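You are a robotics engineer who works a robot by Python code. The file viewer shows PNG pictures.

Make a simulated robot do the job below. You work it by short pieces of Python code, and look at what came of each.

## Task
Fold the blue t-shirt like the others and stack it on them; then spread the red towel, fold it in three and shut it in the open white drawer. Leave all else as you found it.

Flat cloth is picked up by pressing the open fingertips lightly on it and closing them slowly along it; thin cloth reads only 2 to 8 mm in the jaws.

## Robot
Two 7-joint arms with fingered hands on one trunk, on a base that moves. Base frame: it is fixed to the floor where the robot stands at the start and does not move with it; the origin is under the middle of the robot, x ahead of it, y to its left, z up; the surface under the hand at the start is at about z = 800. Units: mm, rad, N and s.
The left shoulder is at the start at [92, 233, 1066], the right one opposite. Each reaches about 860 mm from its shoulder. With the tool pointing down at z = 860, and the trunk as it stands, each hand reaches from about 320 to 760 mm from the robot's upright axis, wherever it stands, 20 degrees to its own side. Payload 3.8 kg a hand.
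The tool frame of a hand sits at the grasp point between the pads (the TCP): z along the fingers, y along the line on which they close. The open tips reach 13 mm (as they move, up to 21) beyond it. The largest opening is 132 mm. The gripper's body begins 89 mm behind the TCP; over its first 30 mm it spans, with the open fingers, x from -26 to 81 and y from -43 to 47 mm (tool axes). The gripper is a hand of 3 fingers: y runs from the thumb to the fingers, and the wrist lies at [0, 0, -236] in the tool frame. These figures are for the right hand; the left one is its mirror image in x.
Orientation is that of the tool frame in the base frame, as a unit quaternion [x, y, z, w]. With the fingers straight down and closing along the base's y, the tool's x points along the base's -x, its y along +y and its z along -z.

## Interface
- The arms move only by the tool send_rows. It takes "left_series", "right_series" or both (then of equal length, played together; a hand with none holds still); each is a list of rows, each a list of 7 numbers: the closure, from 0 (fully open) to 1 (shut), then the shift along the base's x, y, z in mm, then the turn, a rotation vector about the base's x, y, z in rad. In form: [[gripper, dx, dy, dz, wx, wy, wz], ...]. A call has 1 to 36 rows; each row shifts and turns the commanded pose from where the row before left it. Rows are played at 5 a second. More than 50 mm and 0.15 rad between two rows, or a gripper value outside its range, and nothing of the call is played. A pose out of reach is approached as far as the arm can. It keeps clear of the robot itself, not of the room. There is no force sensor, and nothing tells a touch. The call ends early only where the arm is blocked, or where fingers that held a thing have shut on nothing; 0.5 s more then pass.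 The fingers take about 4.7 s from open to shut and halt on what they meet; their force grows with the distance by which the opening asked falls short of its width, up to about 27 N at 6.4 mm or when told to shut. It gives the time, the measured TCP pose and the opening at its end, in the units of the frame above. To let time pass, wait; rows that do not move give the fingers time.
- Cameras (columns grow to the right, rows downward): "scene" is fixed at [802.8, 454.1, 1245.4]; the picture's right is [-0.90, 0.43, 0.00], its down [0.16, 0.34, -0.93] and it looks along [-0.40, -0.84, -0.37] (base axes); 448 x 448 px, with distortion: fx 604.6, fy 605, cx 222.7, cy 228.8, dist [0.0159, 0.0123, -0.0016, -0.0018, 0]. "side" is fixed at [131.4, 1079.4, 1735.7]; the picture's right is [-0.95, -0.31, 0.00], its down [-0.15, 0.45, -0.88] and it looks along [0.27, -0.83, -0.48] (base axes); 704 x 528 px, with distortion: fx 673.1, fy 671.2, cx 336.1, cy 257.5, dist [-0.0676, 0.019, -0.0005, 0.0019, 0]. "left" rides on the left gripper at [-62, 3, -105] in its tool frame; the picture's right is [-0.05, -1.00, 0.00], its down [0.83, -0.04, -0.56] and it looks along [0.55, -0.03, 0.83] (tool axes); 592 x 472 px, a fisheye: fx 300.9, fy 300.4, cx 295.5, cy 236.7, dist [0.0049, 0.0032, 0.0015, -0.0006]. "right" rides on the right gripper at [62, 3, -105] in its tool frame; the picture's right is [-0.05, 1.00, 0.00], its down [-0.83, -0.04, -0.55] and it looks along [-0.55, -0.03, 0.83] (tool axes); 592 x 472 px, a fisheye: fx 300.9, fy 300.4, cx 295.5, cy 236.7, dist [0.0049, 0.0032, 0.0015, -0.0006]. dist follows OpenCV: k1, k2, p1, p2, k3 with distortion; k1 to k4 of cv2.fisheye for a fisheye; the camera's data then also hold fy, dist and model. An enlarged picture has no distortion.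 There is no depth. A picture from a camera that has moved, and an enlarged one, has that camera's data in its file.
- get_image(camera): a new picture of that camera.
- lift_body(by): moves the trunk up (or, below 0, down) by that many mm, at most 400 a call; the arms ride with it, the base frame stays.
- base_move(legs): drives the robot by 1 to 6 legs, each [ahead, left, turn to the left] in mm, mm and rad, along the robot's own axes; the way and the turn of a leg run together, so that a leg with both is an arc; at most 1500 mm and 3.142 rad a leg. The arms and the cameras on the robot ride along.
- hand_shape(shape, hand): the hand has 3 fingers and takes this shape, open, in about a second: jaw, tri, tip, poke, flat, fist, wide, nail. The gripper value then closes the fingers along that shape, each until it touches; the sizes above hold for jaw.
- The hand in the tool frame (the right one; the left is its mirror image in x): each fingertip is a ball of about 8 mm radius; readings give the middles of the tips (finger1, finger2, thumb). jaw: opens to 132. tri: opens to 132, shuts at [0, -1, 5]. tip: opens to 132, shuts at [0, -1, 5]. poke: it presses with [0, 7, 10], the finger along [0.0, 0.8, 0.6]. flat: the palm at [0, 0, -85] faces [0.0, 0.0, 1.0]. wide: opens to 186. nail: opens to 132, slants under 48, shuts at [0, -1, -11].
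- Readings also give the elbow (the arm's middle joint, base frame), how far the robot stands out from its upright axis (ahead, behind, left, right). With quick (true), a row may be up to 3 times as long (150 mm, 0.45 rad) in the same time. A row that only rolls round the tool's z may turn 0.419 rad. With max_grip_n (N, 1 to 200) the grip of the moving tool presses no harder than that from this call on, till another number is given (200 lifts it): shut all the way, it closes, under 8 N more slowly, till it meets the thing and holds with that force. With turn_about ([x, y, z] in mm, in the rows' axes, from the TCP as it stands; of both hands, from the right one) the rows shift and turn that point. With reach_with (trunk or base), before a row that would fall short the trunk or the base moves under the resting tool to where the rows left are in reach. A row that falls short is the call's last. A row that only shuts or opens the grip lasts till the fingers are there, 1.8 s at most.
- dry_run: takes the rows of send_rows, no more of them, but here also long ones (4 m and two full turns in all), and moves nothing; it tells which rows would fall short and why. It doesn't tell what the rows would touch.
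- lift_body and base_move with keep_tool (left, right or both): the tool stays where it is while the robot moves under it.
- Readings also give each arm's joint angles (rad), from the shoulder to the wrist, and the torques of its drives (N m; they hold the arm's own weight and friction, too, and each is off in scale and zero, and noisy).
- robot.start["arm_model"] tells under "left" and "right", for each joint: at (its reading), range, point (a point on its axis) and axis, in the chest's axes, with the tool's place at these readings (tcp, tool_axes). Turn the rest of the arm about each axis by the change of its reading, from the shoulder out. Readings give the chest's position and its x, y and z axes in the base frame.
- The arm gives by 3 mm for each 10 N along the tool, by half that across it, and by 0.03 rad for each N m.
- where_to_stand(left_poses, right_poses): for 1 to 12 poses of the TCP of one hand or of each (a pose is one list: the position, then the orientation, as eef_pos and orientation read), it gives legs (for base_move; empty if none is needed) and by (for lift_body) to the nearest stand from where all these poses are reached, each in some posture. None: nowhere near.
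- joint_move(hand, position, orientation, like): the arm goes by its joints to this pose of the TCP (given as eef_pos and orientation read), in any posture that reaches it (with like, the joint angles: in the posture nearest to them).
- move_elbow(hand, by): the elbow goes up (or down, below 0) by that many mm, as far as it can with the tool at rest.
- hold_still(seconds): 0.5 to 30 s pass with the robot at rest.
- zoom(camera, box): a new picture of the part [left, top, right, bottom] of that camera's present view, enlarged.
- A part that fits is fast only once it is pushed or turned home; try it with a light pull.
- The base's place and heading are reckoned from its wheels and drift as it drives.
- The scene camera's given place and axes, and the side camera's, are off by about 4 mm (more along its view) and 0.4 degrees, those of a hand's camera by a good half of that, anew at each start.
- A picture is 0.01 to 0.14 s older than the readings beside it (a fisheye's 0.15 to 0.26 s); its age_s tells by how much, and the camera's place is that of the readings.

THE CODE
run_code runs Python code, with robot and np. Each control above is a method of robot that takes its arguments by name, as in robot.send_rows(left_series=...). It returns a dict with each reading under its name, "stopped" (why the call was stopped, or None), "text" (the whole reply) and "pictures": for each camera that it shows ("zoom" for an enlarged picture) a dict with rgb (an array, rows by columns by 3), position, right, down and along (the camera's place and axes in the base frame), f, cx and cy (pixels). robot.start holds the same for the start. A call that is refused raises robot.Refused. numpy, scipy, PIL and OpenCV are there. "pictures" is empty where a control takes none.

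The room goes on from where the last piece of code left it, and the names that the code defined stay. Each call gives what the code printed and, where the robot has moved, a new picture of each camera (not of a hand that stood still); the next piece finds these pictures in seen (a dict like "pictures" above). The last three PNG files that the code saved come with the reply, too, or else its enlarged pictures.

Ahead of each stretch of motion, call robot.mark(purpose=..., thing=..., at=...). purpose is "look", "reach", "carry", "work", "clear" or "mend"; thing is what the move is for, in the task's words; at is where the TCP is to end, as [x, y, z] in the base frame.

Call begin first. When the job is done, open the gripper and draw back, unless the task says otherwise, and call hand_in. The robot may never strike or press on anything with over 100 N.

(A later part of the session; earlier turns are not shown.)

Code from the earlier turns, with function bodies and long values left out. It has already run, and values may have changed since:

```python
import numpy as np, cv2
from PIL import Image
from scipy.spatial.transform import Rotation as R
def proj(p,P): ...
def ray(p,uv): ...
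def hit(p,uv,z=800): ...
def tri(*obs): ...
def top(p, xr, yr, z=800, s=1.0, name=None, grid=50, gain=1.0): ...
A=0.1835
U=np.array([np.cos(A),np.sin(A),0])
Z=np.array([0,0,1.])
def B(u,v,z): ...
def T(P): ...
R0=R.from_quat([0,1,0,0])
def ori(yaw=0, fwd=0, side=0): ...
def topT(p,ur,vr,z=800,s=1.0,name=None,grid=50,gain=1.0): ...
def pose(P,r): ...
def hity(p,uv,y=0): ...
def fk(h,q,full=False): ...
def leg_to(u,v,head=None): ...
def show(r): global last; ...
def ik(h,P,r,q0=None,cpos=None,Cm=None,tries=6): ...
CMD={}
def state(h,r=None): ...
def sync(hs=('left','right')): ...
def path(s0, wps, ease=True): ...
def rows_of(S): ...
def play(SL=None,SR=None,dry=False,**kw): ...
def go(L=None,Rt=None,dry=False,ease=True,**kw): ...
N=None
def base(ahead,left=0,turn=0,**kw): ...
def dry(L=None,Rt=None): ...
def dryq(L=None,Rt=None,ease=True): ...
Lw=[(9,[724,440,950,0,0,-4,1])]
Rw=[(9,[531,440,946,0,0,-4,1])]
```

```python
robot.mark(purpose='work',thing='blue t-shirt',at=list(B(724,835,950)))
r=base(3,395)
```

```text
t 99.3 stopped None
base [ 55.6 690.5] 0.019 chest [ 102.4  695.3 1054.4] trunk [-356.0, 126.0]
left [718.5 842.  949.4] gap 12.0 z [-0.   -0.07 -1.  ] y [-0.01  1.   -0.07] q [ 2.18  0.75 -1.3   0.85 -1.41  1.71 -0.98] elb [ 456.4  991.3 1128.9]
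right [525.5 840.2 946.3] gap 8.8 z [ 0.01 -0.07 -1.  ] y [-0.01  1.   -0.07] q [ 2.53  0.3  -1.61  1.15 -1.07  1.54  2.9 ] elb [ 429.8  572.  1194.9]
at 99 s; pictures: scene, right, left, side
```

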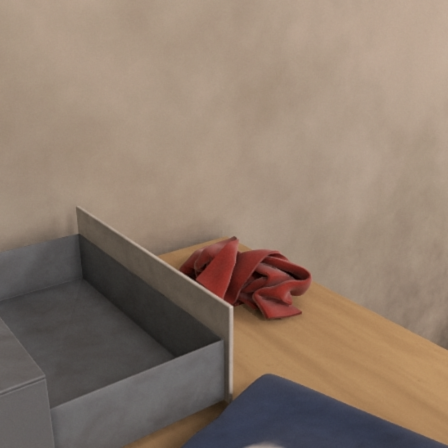

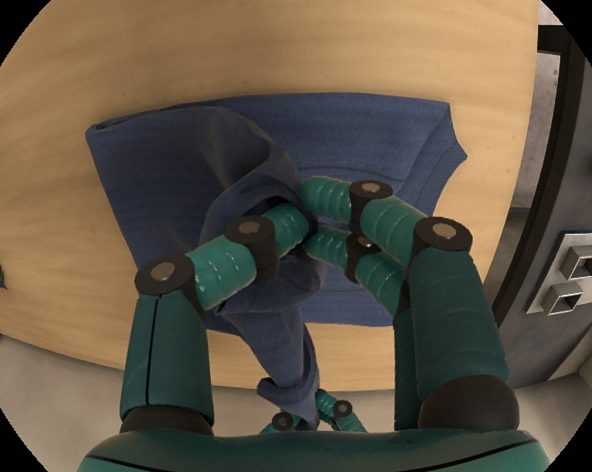

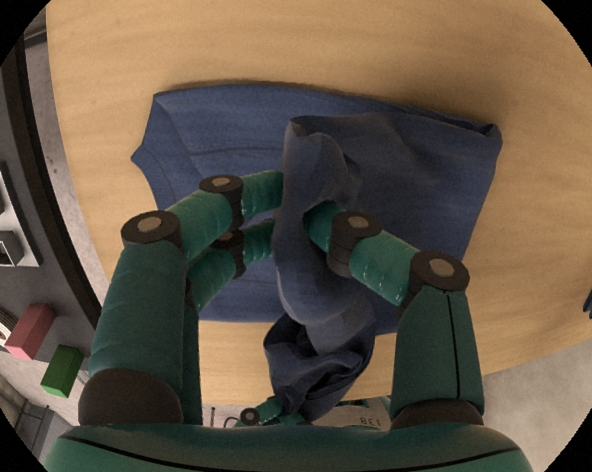

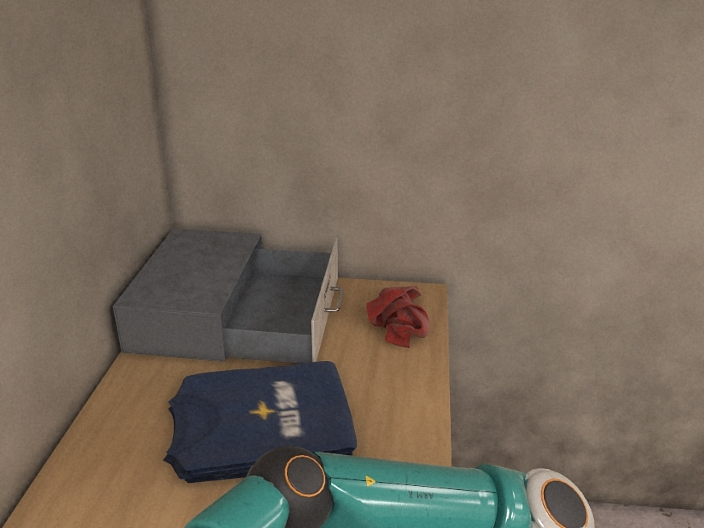

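```python
S9=dict(seen)
topT(S9['left'],(400,850),(520,1080),z=812,s=1.6,name='a.png',gain=1.6)
topT(S9['right'],(400,850),(520,1080),z=808,s=1.6,name='b.png',gain=1.6)
print('L fold',T(hit(S9['left'],(500,135),815)),'shoulder',T(hit(S9['left'],(153,95),808)),'collar',T(hit(S9['left'],(131,158),805)))
print('R fold',T(hit(S9['right'],(86,134),811)),'shoulder',T(hit(S9['right'],(448,103),804)),'collar',T(hit(S9['right'],(467,156),801)))
```

```text
L fold [744.7 630.5 815. ] shoulder [753.9 949.2 808. ] collar [698.1 978.3 805. ]
R fold [502.1 622.8 811. ] shoulder [494.3 958.1 804. ] collar [541.5 985.9 801. ]
at 99 s; pictures: a.png, b.png
```

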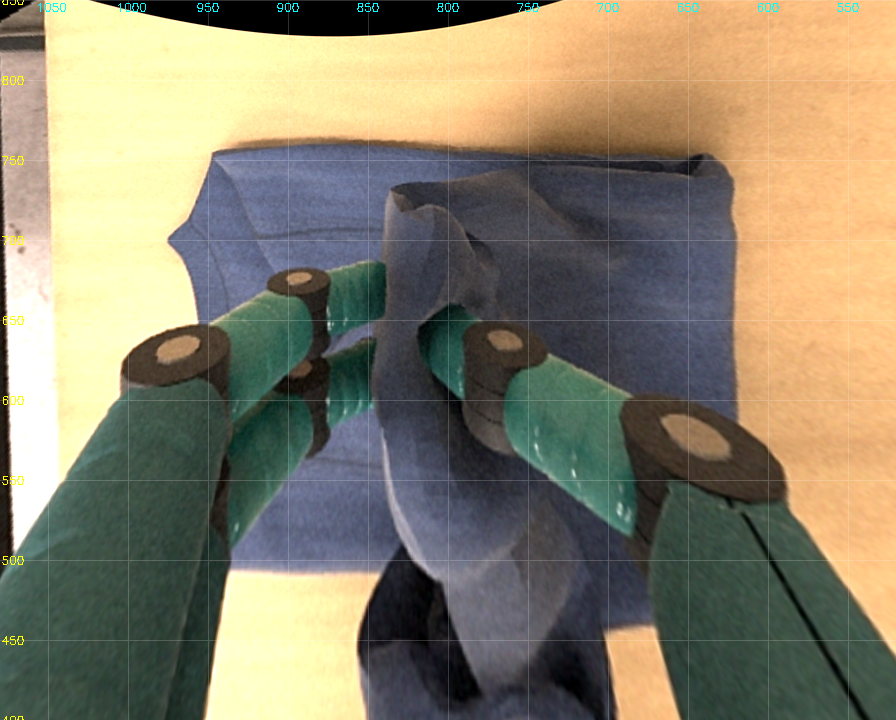

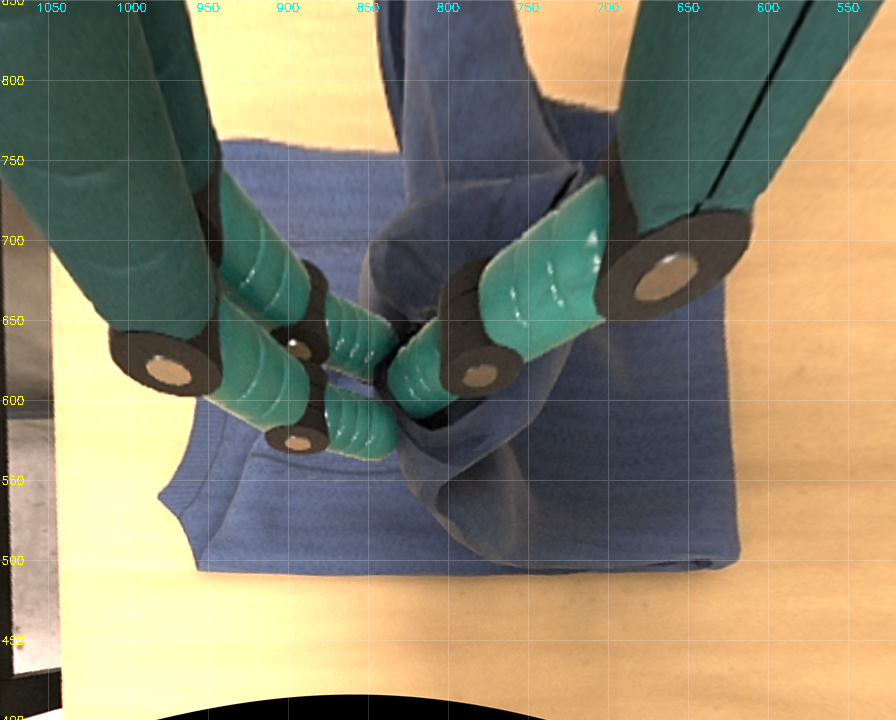

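```python
Lw=[(5,[720,872,900,0,0,-8,1]),(10,[721,882,845,0,0,-12,1])];Rw=[(5,[520,874,896,0,0,-8,1]),(10,[516,890,843,0,0,-12,1])]
robot.mark(purpose='work',thing='blue t-shirt',at=list(B(721,882,845)))
if dryq(Lw,Rw): r=go(Lw,Rw)
```

```text
every row is in reach
t 101.9 stopped None
base [ 55.7 690.2] 0.019 chest [ 102.5  694.3 1054.6] trunk [-356.0, 126.0]
left [720.7 881.1 845.5] gap 11.6 z [ 0.   -0.21 -0.98] y [ 0.    0.98 -0.21] q [ 1.94  0.88 -1.25  0.98 -1.38  1.5  -1.07] elb [ 445.8 1049.2 1067.9]
right [516.4 888.8 843.5] gap 8.8 z [ 0.   -0.21 -0.98] y [ 0.    0.98 -0.21] q [ 2.41 -0.06 -1.71  0.75 -1.13  1.58  2.84] elb [ 400.2  665.  1116. ]
left meas-cmd [-0.3 -0.9  0.5 -0.1  0.1 -0.1] tips [[-11.8, 10.0, 4.2], [11.9, 10.3, 2.5], [-0.7, -10.2, 2.3]]
right meas-cmd [ 0.4 -1.2  0.5 -0.   0.2 -0. ] tips [[12.1, 7.1, 2.5], [-12.5, 6.7, 2.0], [-0.1, -6.1, -0.4]]
at 102 s; pictures: scene, right, left, side
```

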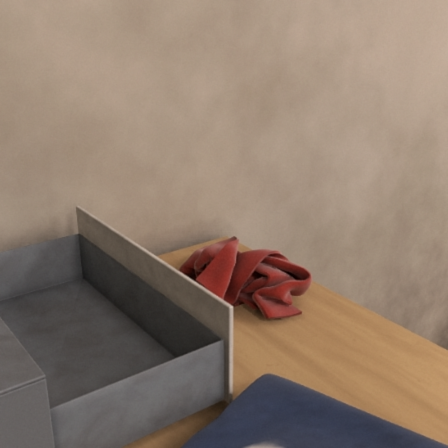

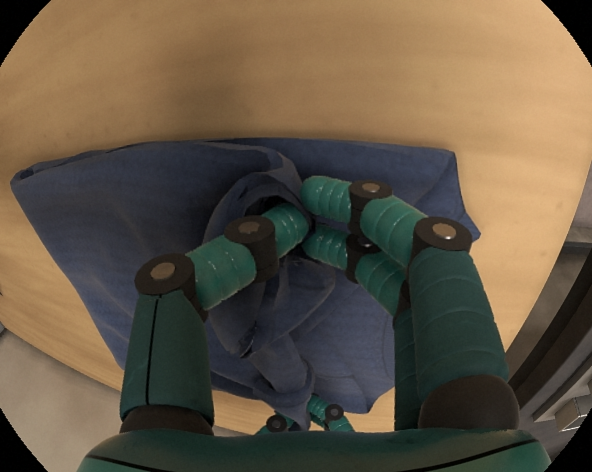

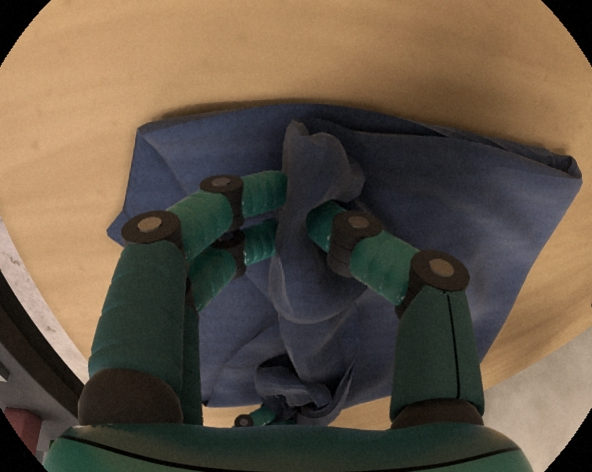

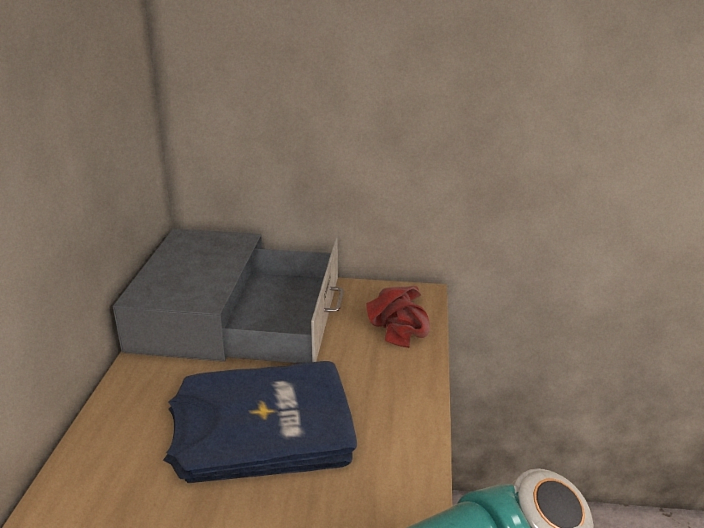

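```python
S10=dict(seen)
topT(S10['left'],(400,850),(520,1080),z=814,s=1.6,name='a.png',gain=1.8)
topT(S10['right'],(400,850),(520,1080),z=810,s=1.6,name='b.png',gain=1.8)
z=robot.zoom(camera='left',box=[220,320,380,440])['pictures']['zoom'];Image.fromarray(np.clip(z['rgb']*2.0,0,255).astype(np.uint8)).save('c.png')
```

```text
at 102 s; pictures: a.png, b.png, c.png
```

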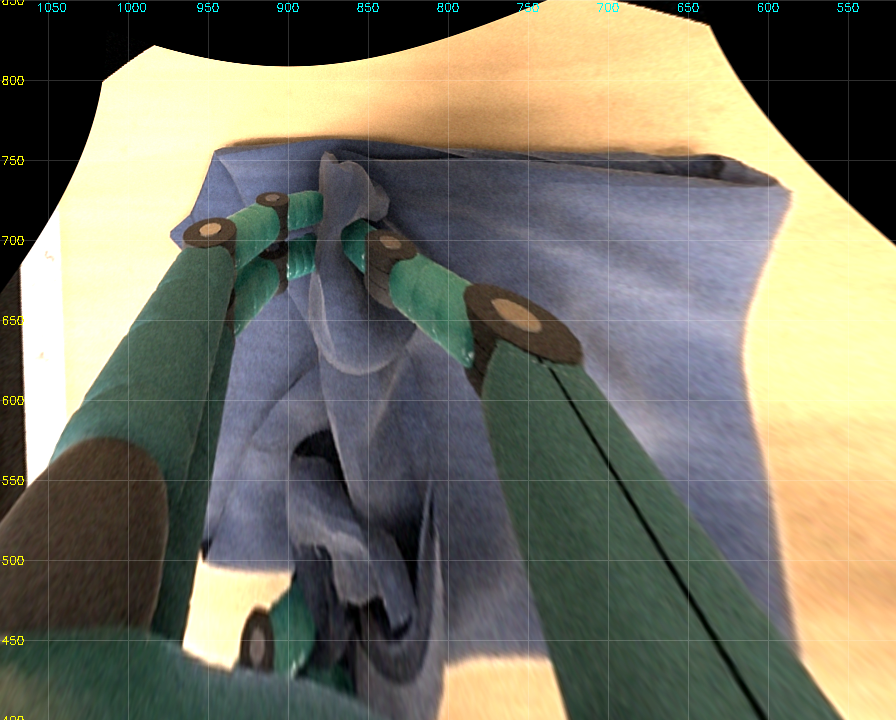

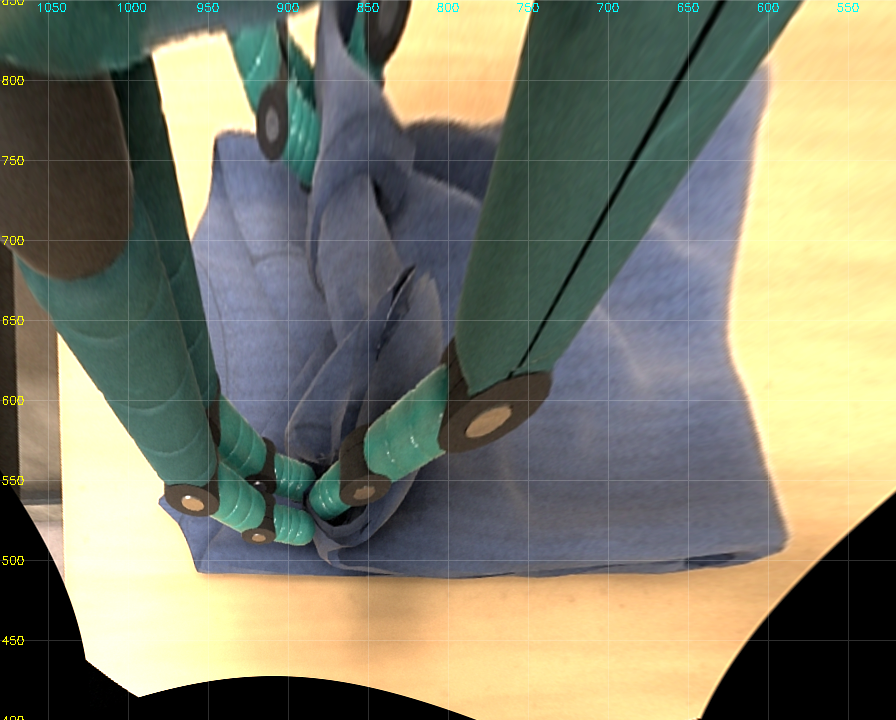

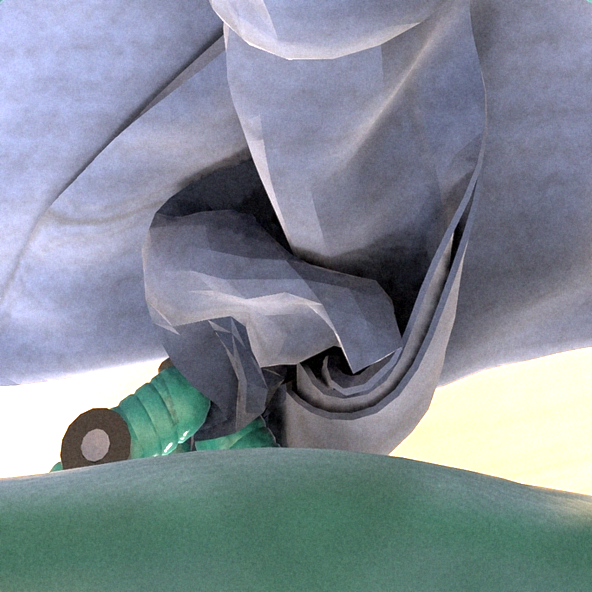

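```python
Lw=[(3,[722,886,838,0,0,-8,1]),(8,[722,902,836,0,0,2,.76]),(17,[722,990,837,0,0,10,.72]),(23,[718,985,915,0,0,8,.6])]
Rw=[(3,[518,893,835,0,0,-8,1]),(8,[520,908,833,0,0,2,.76]),(17,[524,990,833,0,0,10,.72]),(23,[526,975,915,0,0,10,.6])]
robot.mark(purpose='work',thing='blue t-shirt',at=list(B(722,990,837)))
if dryq(Lw,Rw): r=go(Lw,Rw)
```

```text
every row is in reach
t 107.3 stopped None
base [ 55.7 690.2] 0.019 chest [ 102.6  694.2 1054.5] trunk [-356.0, 126.0]
left [717.4 983.5 914.7] gap 52.0 z [ 0.    0.14 -0.99] y [0.   0.99 0.14] q [ 2.11  0.95 -1.38  0.95 -1.55  1.72 -1.13] elb [ 438.9 1054.7 1117.9]
right [525.9 973.8 915.1] gap 51.2 z [-0.    0.17 -0.99] y [-0.    0.99  0.17] q [ 2.46 -0.04 -1.53  0.65 -1.09  1.41  2.77] elb [ 395.  665. 1138.]
left meas-cmd [-0.6 -1.5 -0.3 -0.2  0.1  0.1] tips [[-11.6, 33.8, 5.7], [11.3, 34.1, 5.1], [0.1, -35.6, 4.6]]
right meas-cmd [-0.1 -1.2  0.1  0.1 -0.  -0.3] tips [[12.3, 33.8, 5.6], [-11.8, 33.9, 6.7], [0.6, -35.8, 3.6]]
at 107 s; pictures: scene, right, left, side
```

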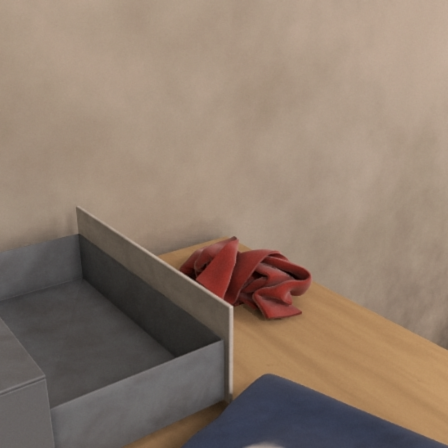

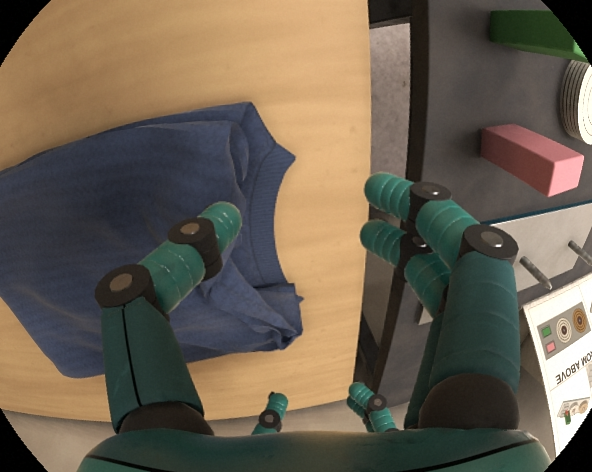

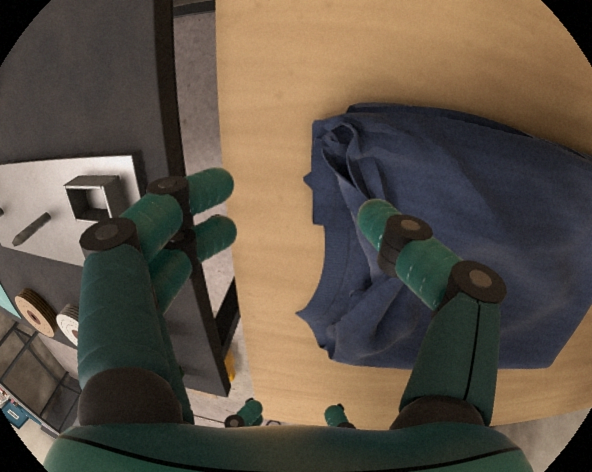

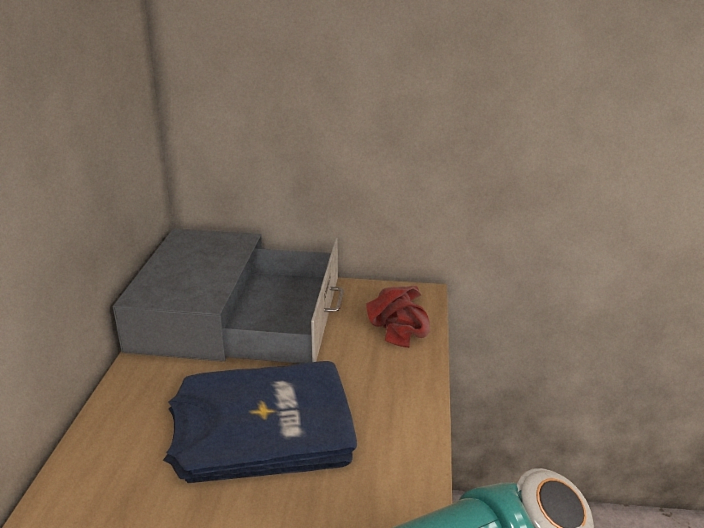

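```python
S11=dict(seen)
topT(S11['left'],(430,820),(580,1050),z=816,s=2,name='a.png',gain=1.6)
topT(S11['right'],(430,820),(580,1050),z=812,s=2,name='b.png',gain=1.5)
z=robot.zoom(camera='left',box=[270,80,570,390])['pictures']['zoom'];Image.fromarray(np.clip(z['rgb']*1.8,0,255).astype(np.uint8)).save('c.png')
```

```text
at 107 s; pictures: a.png, b.png, c.png
```

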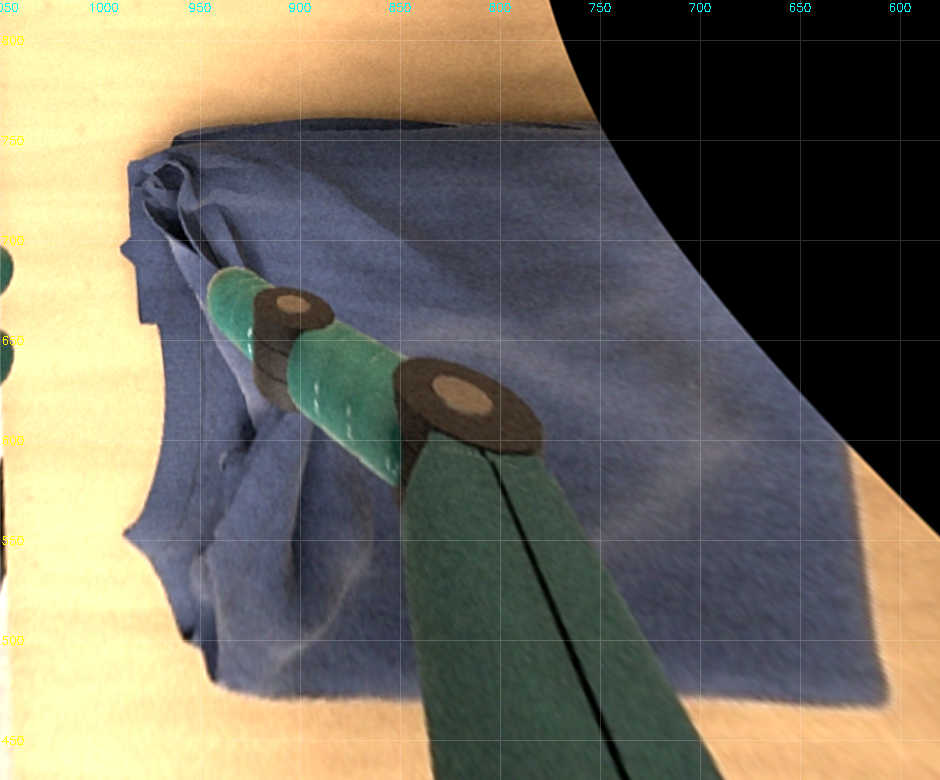

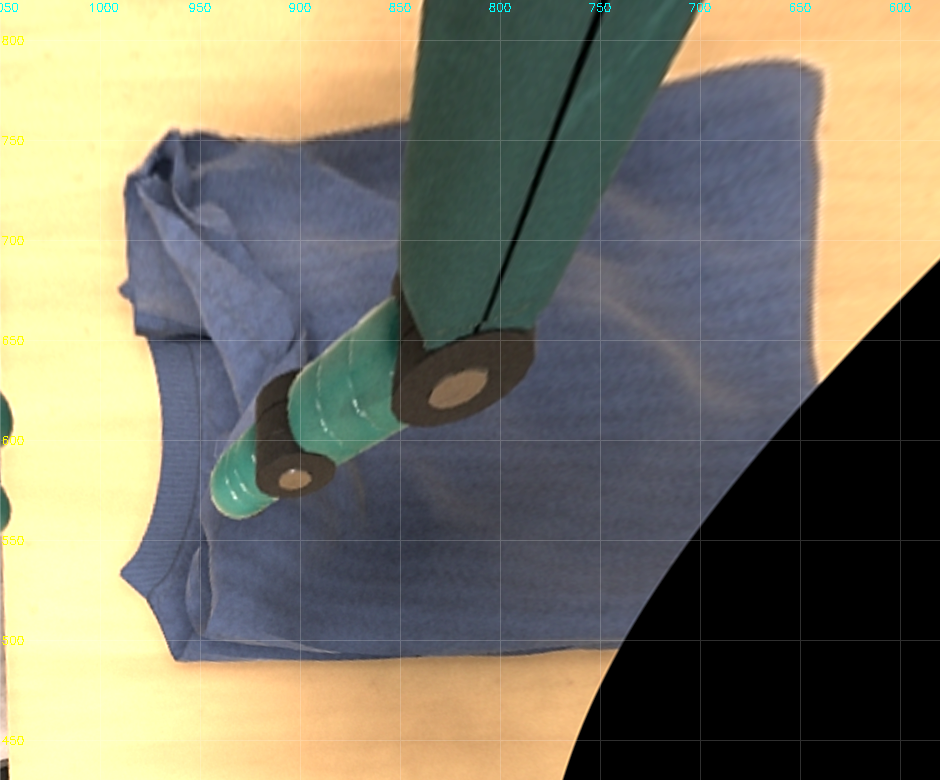

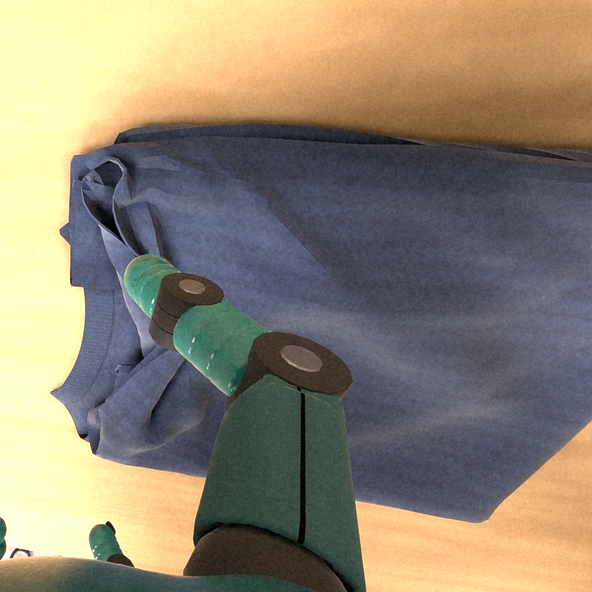

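```python
robot.mark(purpose='reach',thing='blue t-shirt',at=list(B(720,650,830)))
r=show(robot.base_move(legs=[leg_to(58,510)])); sync()
Lw=[(9,[720,650,895,0,0,14,.6])];Rw=[(9,[528,645,895,0,0,14,.6])]
if dryq(Lw,Rw): r=go(Lw,Rw)
```

```text
t 109.7 stopped None
base [ 59.5 514.8] 0.003 chest [ 104.7  516.3 1054.6] trunk [-356.0, 126.0]
left [722.7 799.  914.7] gap 52.0 z [ 0.    0.14 -0.99] y [0.01 0.99 0.14] q [ 2.11  0.95 -1.38  0.95 -1.55  1.72 -1.13] elb [ 444.9  873.5 1118. ]
right [530.7 790.9 914.8] gap 51.2 z [ 0.    0.17 -0.99] y [0.01 0.99 0.17] q [ 2.46 -0.04 -1.53  0.65 -1.09  1.41  2.77] elb [ 396.8  483.8 1136.9]
every row is in reach
t 112.4 stopped None
base [ 59.6 514.4] 0.003 chest [ 104.6  515.5 1054.7] trunk [-356.0, 126.0]
left [720.1 649.2 895.4] gap 52.0 z [ 0.    0.24 -0.97] y [0.   0.97 0.24] q [ 2.17  0.59 -1.42  0.81 -1.6   1.76 -0.91] elb [ 470.2  757.7 1107.9]
right [528.2 645.  895.4] gap 51.2 z [ 0.    0.24 -0.97] y [0.   0.97 0.24] q [ 2.37  0.56 -1.58  1.54 -1.19  1.15  3.  ] elb [ 459.6  300.2 1168.1]
left meas-cmd [ 0.1 -0.8  0.4 -0.2  0.3 -0.1] tips [[-11.6, 33.8, 5.7], [11.3, 34.1, 5.1], [0.1, -35.6, 4.6]]
right meas-cmd [ 0.2 -0.   0.4 -0.1  0.3 -0.1] tips [[12.3, 33.8, 5.6], [-11.8, 33.9, 6.7], [0.6, -35.8, 3.6]]
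at 112 s; pictures: scene, right, left, side
```

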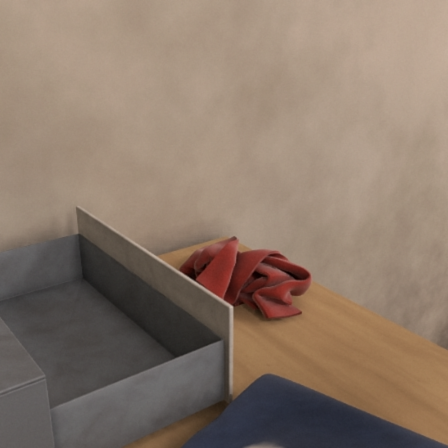

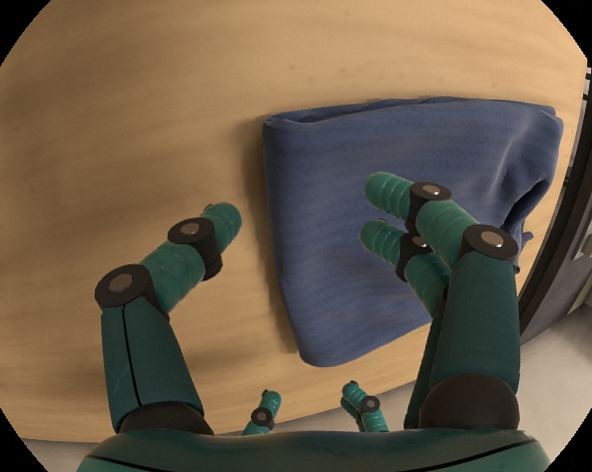

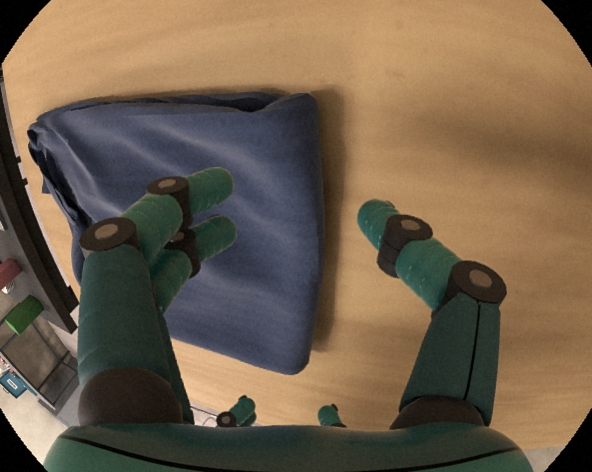

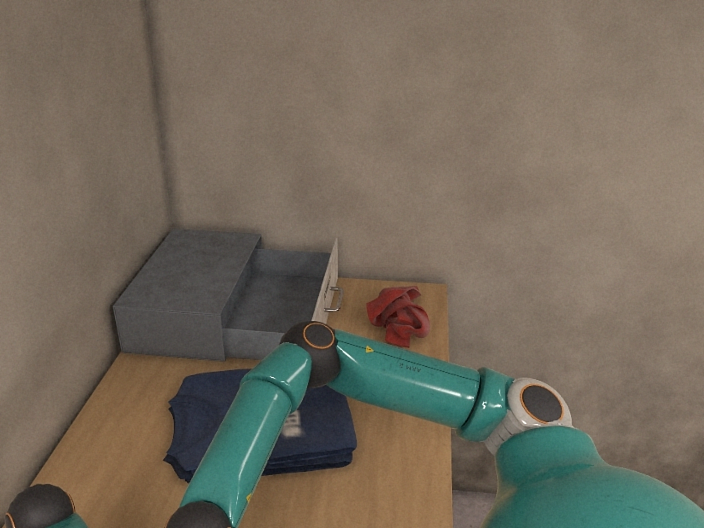

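```python
S12=dict(seen)
X,e=tri((S12['right'],(266,122)),(S12['left'],(296,372)));print('near corner',T(X),e)
X,e=tri((S12['right'],(318,364)),(S12['left'],(305,96)));print('far corner',T(X),e)
topT(S12['left'],(430,820),(560,1020),z=820,s=2,name='a.png',gain=1.4)
topT(S12['right'],(430,820),(560,1020),z=816,s=2,name='b.png',gain=1.5)
```

```text
near corner [500.3 648.9 831. ] [3.4 3.4]
far corner [760.5 669.5 821.5] [6.6 6.6]
at 112 s; pictures: a.png, b.png
```

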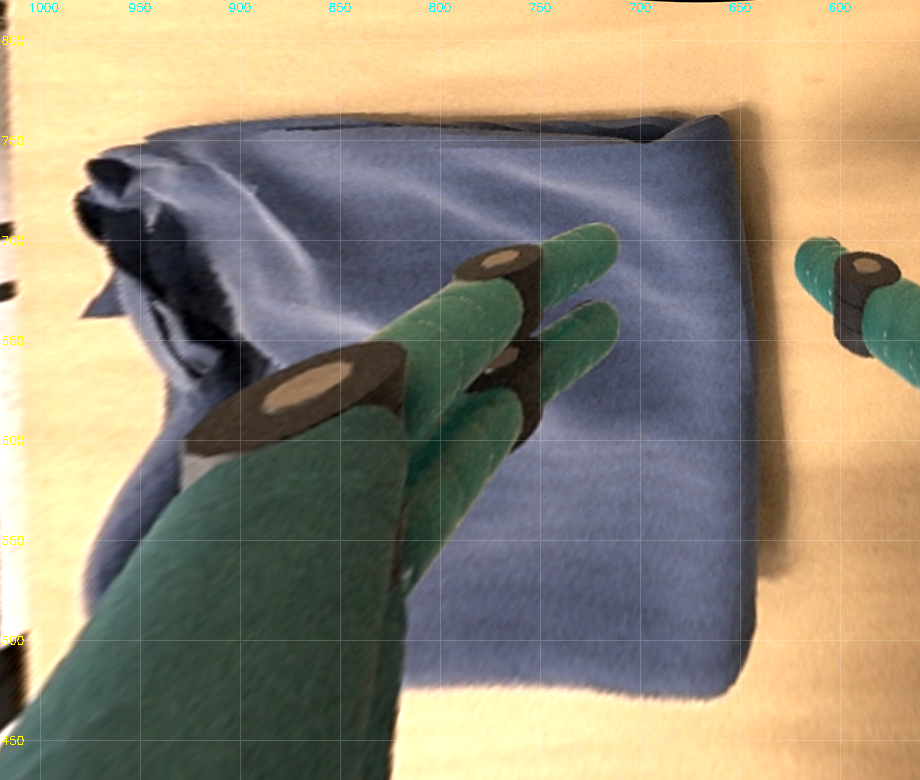

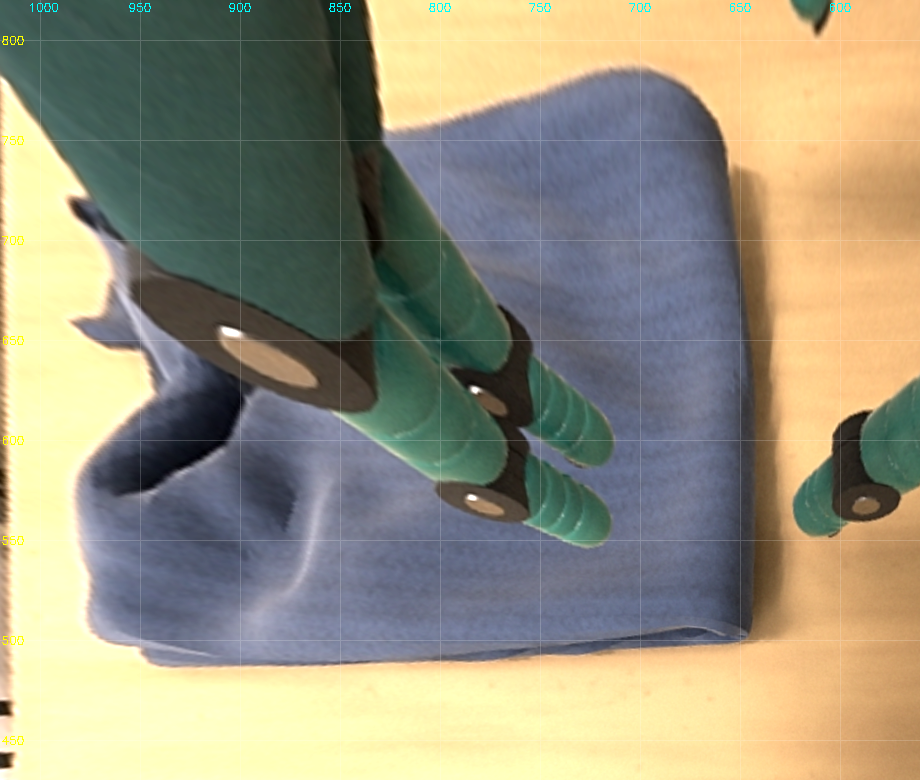

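```python
Lw=[(5,[724,672,842,0,0,11,N]),(9,[724,672,819,0,0,11,N])];Rw=[(5,[530,663,838,0,0,11,N]),(9,[530,663,815,0,0,11,N])]
if dryq(Lw,Rw): r=go(Lw,Rw)
```

```text
every row is in reach
t 114.7 stopped None
base [ 59.6 514.4] 0.003 chest [ 103.4  515.2 1054.8] trunk [-356.0, 126.0]
left [724.1 669.2 824.3] gap 52.0 z [ 0.01  0.18 -0.98] y [0.   0.98 0.18] q [ 2.04  0.65 -1.42  0.88 -1.61  1.62 -0.91] elb [ 471.7  787.2 1071.1]
right [530.  663.  818.9] gap 51.6 z [ 0.    0.19 -0.98] y [0.   0.98 0.19] q [ 2.29  0.42 -1.66  1.44 -1.27  1.09  3.  ] elb [ 465.5  337.7 1128.1]
left meas-cmd [ 0.1 -2.8  5.3 -0.1  0.3 -0.4] tips [[-11.9, 34.1, 5.8], [11.3, 34.1, 5.1], [0.6, -34.5, 2.9]]
right meas-cmd [-0.   0.   3.9 -0.   0.2 -0.2] tips [[12.6, 34.7, 4.8], [-11.8, 33.9, 6.7], [0.6, -35.8, 3.6]]
at 115 s; pictures: scene, right, left, side
```

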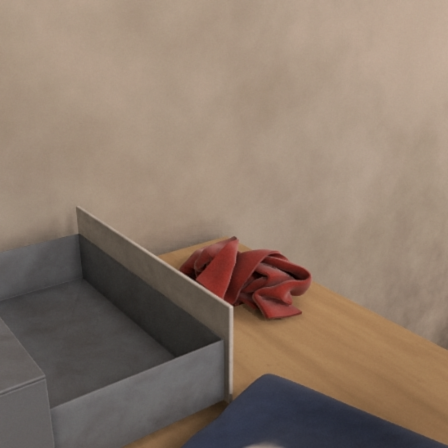

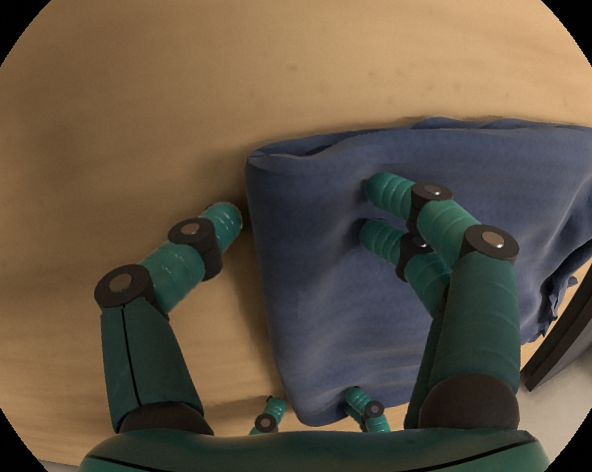

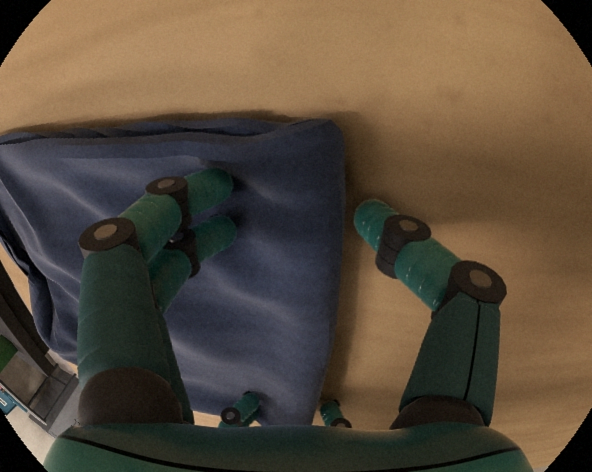

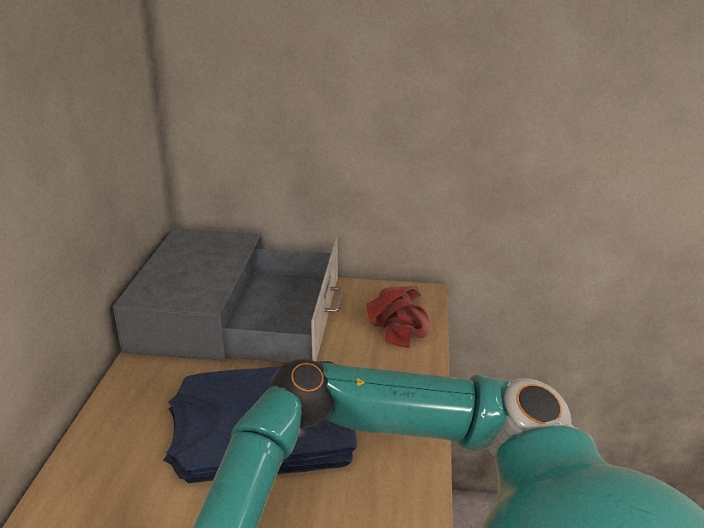

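```python
robot.mark(purpose='carry',thing='blue t-shirt',at=list(B(724,686,822)))
Lw=[(1,[N,671,821.5,N,N,N,.62]),(10,[N,686,821.5,N,N,19,.9]),(13,[N,N,N,N,N,N,1]),(15,[N]*7)]
Rw=[(1,[N,663,816.5,N,N,N,.62]),(10,[N,678,816.5,N,N,19,.9]),(13,[N,N,N,N,N,N,1]),(15,[N]*7)]
if dryq(Lw,Rw,ease=False): r=go(Lw,Rw,ease=False)
robot.zoom(camera='right',box=[200,100,400,300]);robot.zoom(camera='left',box=[200,100,400,300])
```

```text
every row is in reach
t 118.3 stopped None
base [ 59.6 514.4] 0.003 chest [ 104.2  515.3 1054.8] trunk [-356.0, 126.0]
left [723.5 684.4 822.9] gap 16.0 z [ 0.    0.32 -0.95] y [0.   0.95 0.32] q [ 2.06  0.6  -1.49  0.84 -1.67  1.67 -0.9 ] elb [ 473.6  770.5 1072. ]
right [530.8 678.  819.2] gap 15.2 z [ 0.    0.33 -0.94] y [0.   0.94 0.33] q [ 2.24  0.48 -1.64  1.5  -1.32  0.96  3.02] elb [ 469.9  317.7 1118.3]
left meas-cmd [-0.5 -1.6  1.4 -0.   0.1 -0.3] tips [[-11.6, 13.2, 4.2], [12.4, 11.4, 3.8], [-0.5, -11.1, 0.5]]
right meas-cmd [ 0.8  0.   2.7 -0.1  0.3  0.2] tips [[12.2, 11.3, 3.6], [-11.9, 11.5, 3.3], [-0.5, -10.1, 1.4]]
at 118 s; pictures: scene, right, left, side, 148_zoom.png, 149_zoom.png
```

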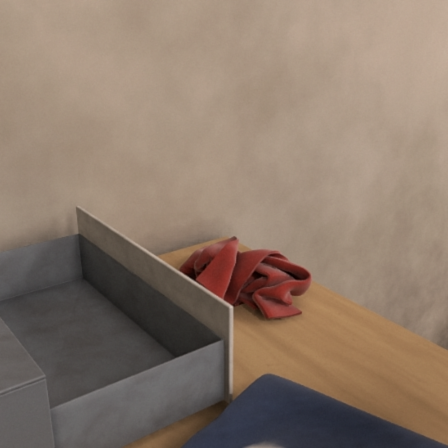

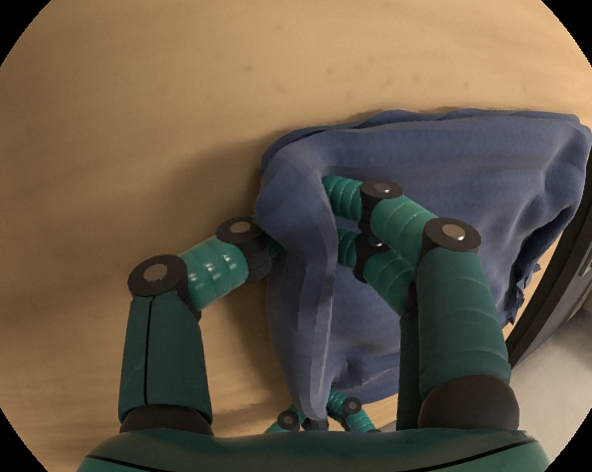

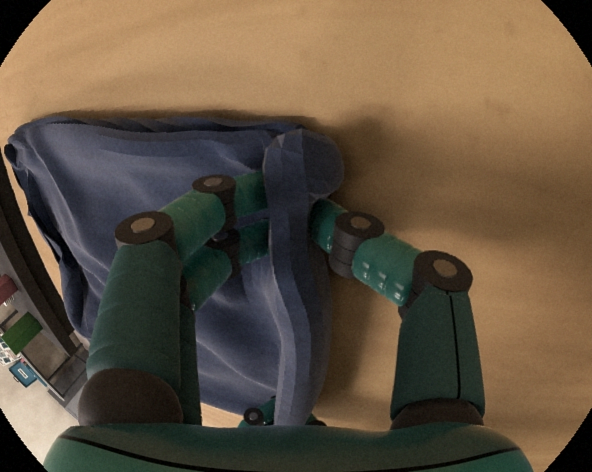

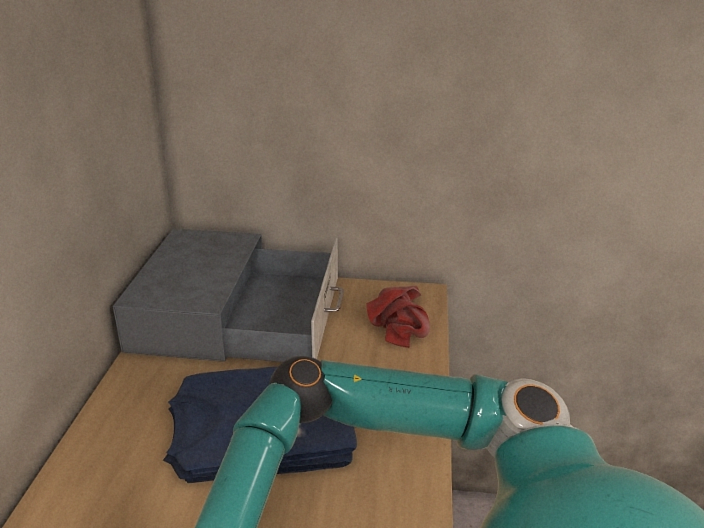

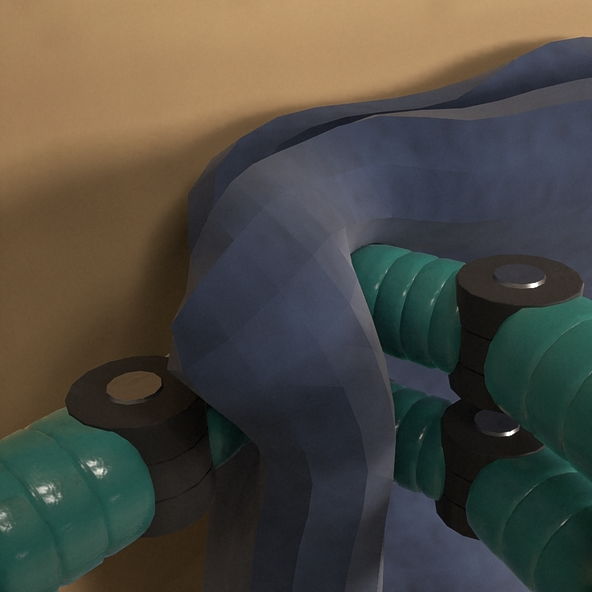

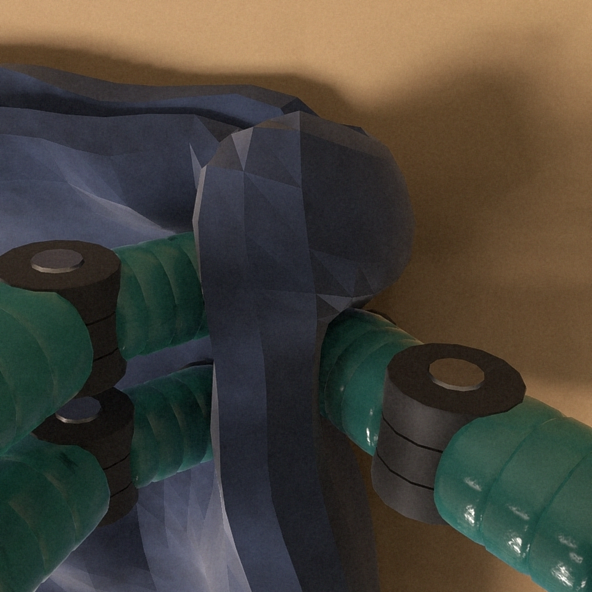

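```python
def eul(Rm):
    e=(R.from_rotvec(-Z*A)*Rm*R0.inv()).as_euler('XYZ',degrees=True); return np.array([e[2],-e[1],e[0]])
def pair_paths(p0,wps,ease=True):
    # p=[u,v,z,psi,tilt,half,g]; left is at +half along psi
    S=path(p0,wps,ease); out={'left':[],'right':[]}
    for u,v,z,psi,t,hf,g in S:
        Rm=R.from_rotvec(Z*np.radians(psi))*R.from_rotvec(U*np.radians(t))*R.from_rotvec(Z*A)*R0
        e=eul(Rm); d=np.array([np.cos(np.radians(psi)),np.sin(np.radians(psi))])
        for h,sg in (('left',1),('right',-1)):
            out[h].append([u+sg*hf*d[0],v+sg*hf*d[1],z+sg*2,*e,g])
    res=[]
    for h in ('left','right'):
        a=np.array(out[h]); a[:,3]=np.degrees(np.unwrap(np.radians(a[:,3])))
        off=CMD[h]-a[0]; off[6]=0; w=np.clip(1-np.arange(len(a))/8,0,1)[:,None]
        res.append(a+off*w)
    return res
def dryS(SL=None,SR=None):
    kw={}
    for h,S in (('left',SL),('right',SR)):
        if S is not None:
            kw[h+'_series']=rows_of(S)[:36]; a=np.array(rows_of(S)); print(h,len(a),np.linalg.norm(a[:,1:4],axis=1).max().round(1),np.linalg.norm(a[:,4:],axis=1).max().round(3))
    r=robot.dry_run(**kw); t='\n'.join(l for l in r['text'].split('\n') if 'fingertips' not in l)[:800]; print(t); return t.startswith('every row')
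P0=[627.4,682,819,2.4,19,96.8,1]
SL,SR=pair_paths(P0,[(7,[605,715,950,6,10,96.8,1]),(16,[560,730,1130,22,-10,96.8,1]),(24,[555,660,1195,62,-28,96.8,1]),(33,[640,545,1195,109,-42,96.8,1])])
ok=dryS(SL,SR)
```

```text
left 33 24.3 0.117
right 33 28.9 0.117
right hand would fall short: row 19 (row 19: joint 1, 6 at its end (1 is at the shoulder); short by 14.0 mm and 0.07 rad; another posture of the arm reaches the last pose; with reach_with the robot looks for a place from which the rows are in reach)
at 118 s; pictures: scene, side
```

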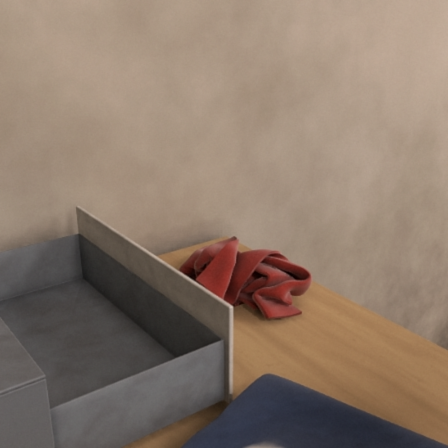

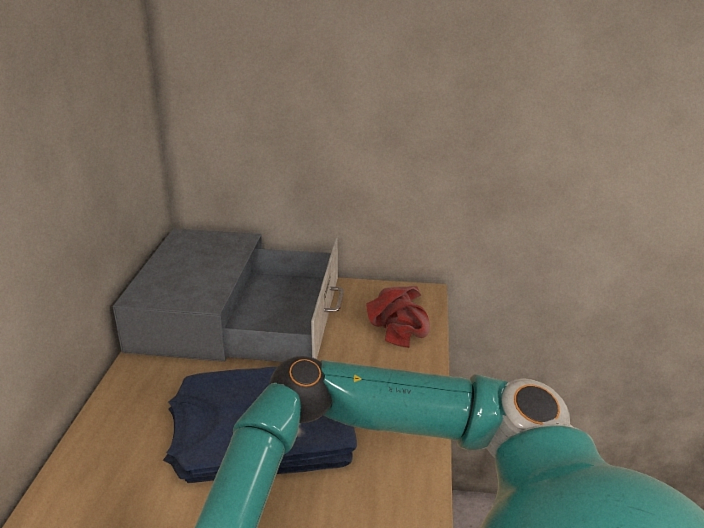

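```python
var={
'a':[(7,[610,700,950,6,8,96.8,1]),(16,[580,680,1120,28,-18,96.8,1]),(24,[590,610,1185,68,-36,96.8,1]),(33,[650,545,1190,109,-44,96.8,1])],
'b':[(7,[610,700,950,6,5,96.8,1]),(16,[590,660,1110,30,-25,96.8,1]),(24,[600,590,1180,70,-40,96.8,1]),(33,[650,545,1190,109,-44,96.8,1])],
'c':[(7,[610,700,950,6,10,96.8,1]),(16,[575,690,1100,30,-10,96.8,1]),(24,[590,620,1170,70,-32,96.8,1]),(33,[650,545,1190,109,-44,96.8,1])]}
for k,w in var.items():
    print(k);dryS(*pair_paths(P0,w))
```

```text
a
left 33 22.9 0.105
right 33 22.7 0.105
every row is in reach
b
left 33 22.9 0.102
right 33 22.7 0.102
every row is in reach
c
left 33 23.0 0.109
right 33 22.8 0.109
every row is in reach
at 118 s; pictures: scene, side
```

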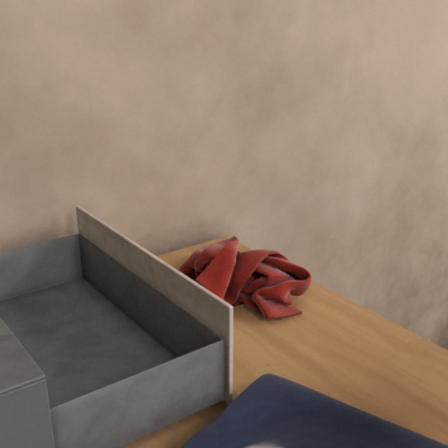

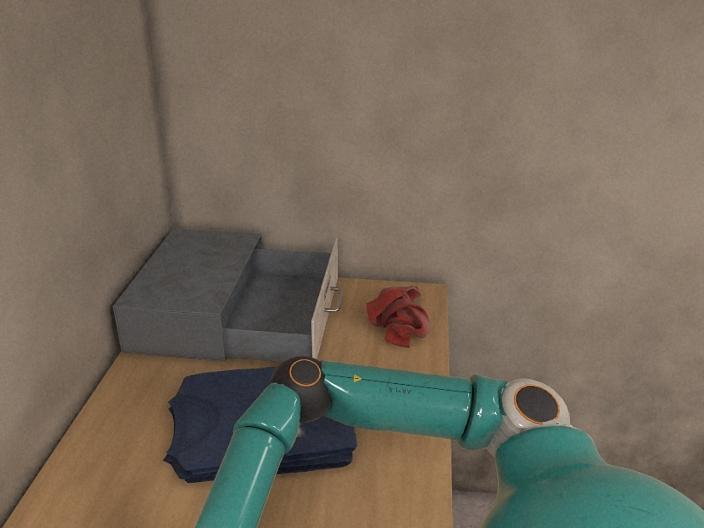

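```python
robot.mark(purpose='carry',thing='blue t-shirt',at=list(B(619,636,1192)))
r=play(*pair_paths(P0,var['a']))
```

```text
t 125.4 stopped None
base [ 59.6 514.5] 0.003 chest [ 104.4  515.7 1055.3] trunk [-356.0, 126.0]
left [ 618.7  635.5 1192.1] gap 14.4 z [ 0.66  0.23 -0.72] y [-0.68 -0.23 -0.7 ] q [ 2.63  0.99 -1.29  1.67 -1.73  1.88  1.47] elb [ 388.9  852.2 1260. ]
right [ 681.6  453.7 1188.3] gap 10.4 z [ 0.66  0.23 -0.72] y [-0.68 -0.23 -0.69] q [ 2.55  1.06 -1.31  1.54 -1.58  1.38  0.79] elb [ 395.5  157.5 1240.9]
left meas-cmd [ 0.3 -1.1  0.1  0.   0.1  0. ] tips [[-12.0, 11.8, 2.3], [12.4, 11.4, 3.8], [0.3, -9.5, 1.3]]
right meas-cmd [ 0.1  0.3  0.3 -0.  -0.1  0.2] tips [[12.0, 10.2, 3.5], [-11.6, 8.7, 3.8], [0.5, -9.2, 2.2]]
at 125 s; pictures: scene, right, left, side
```

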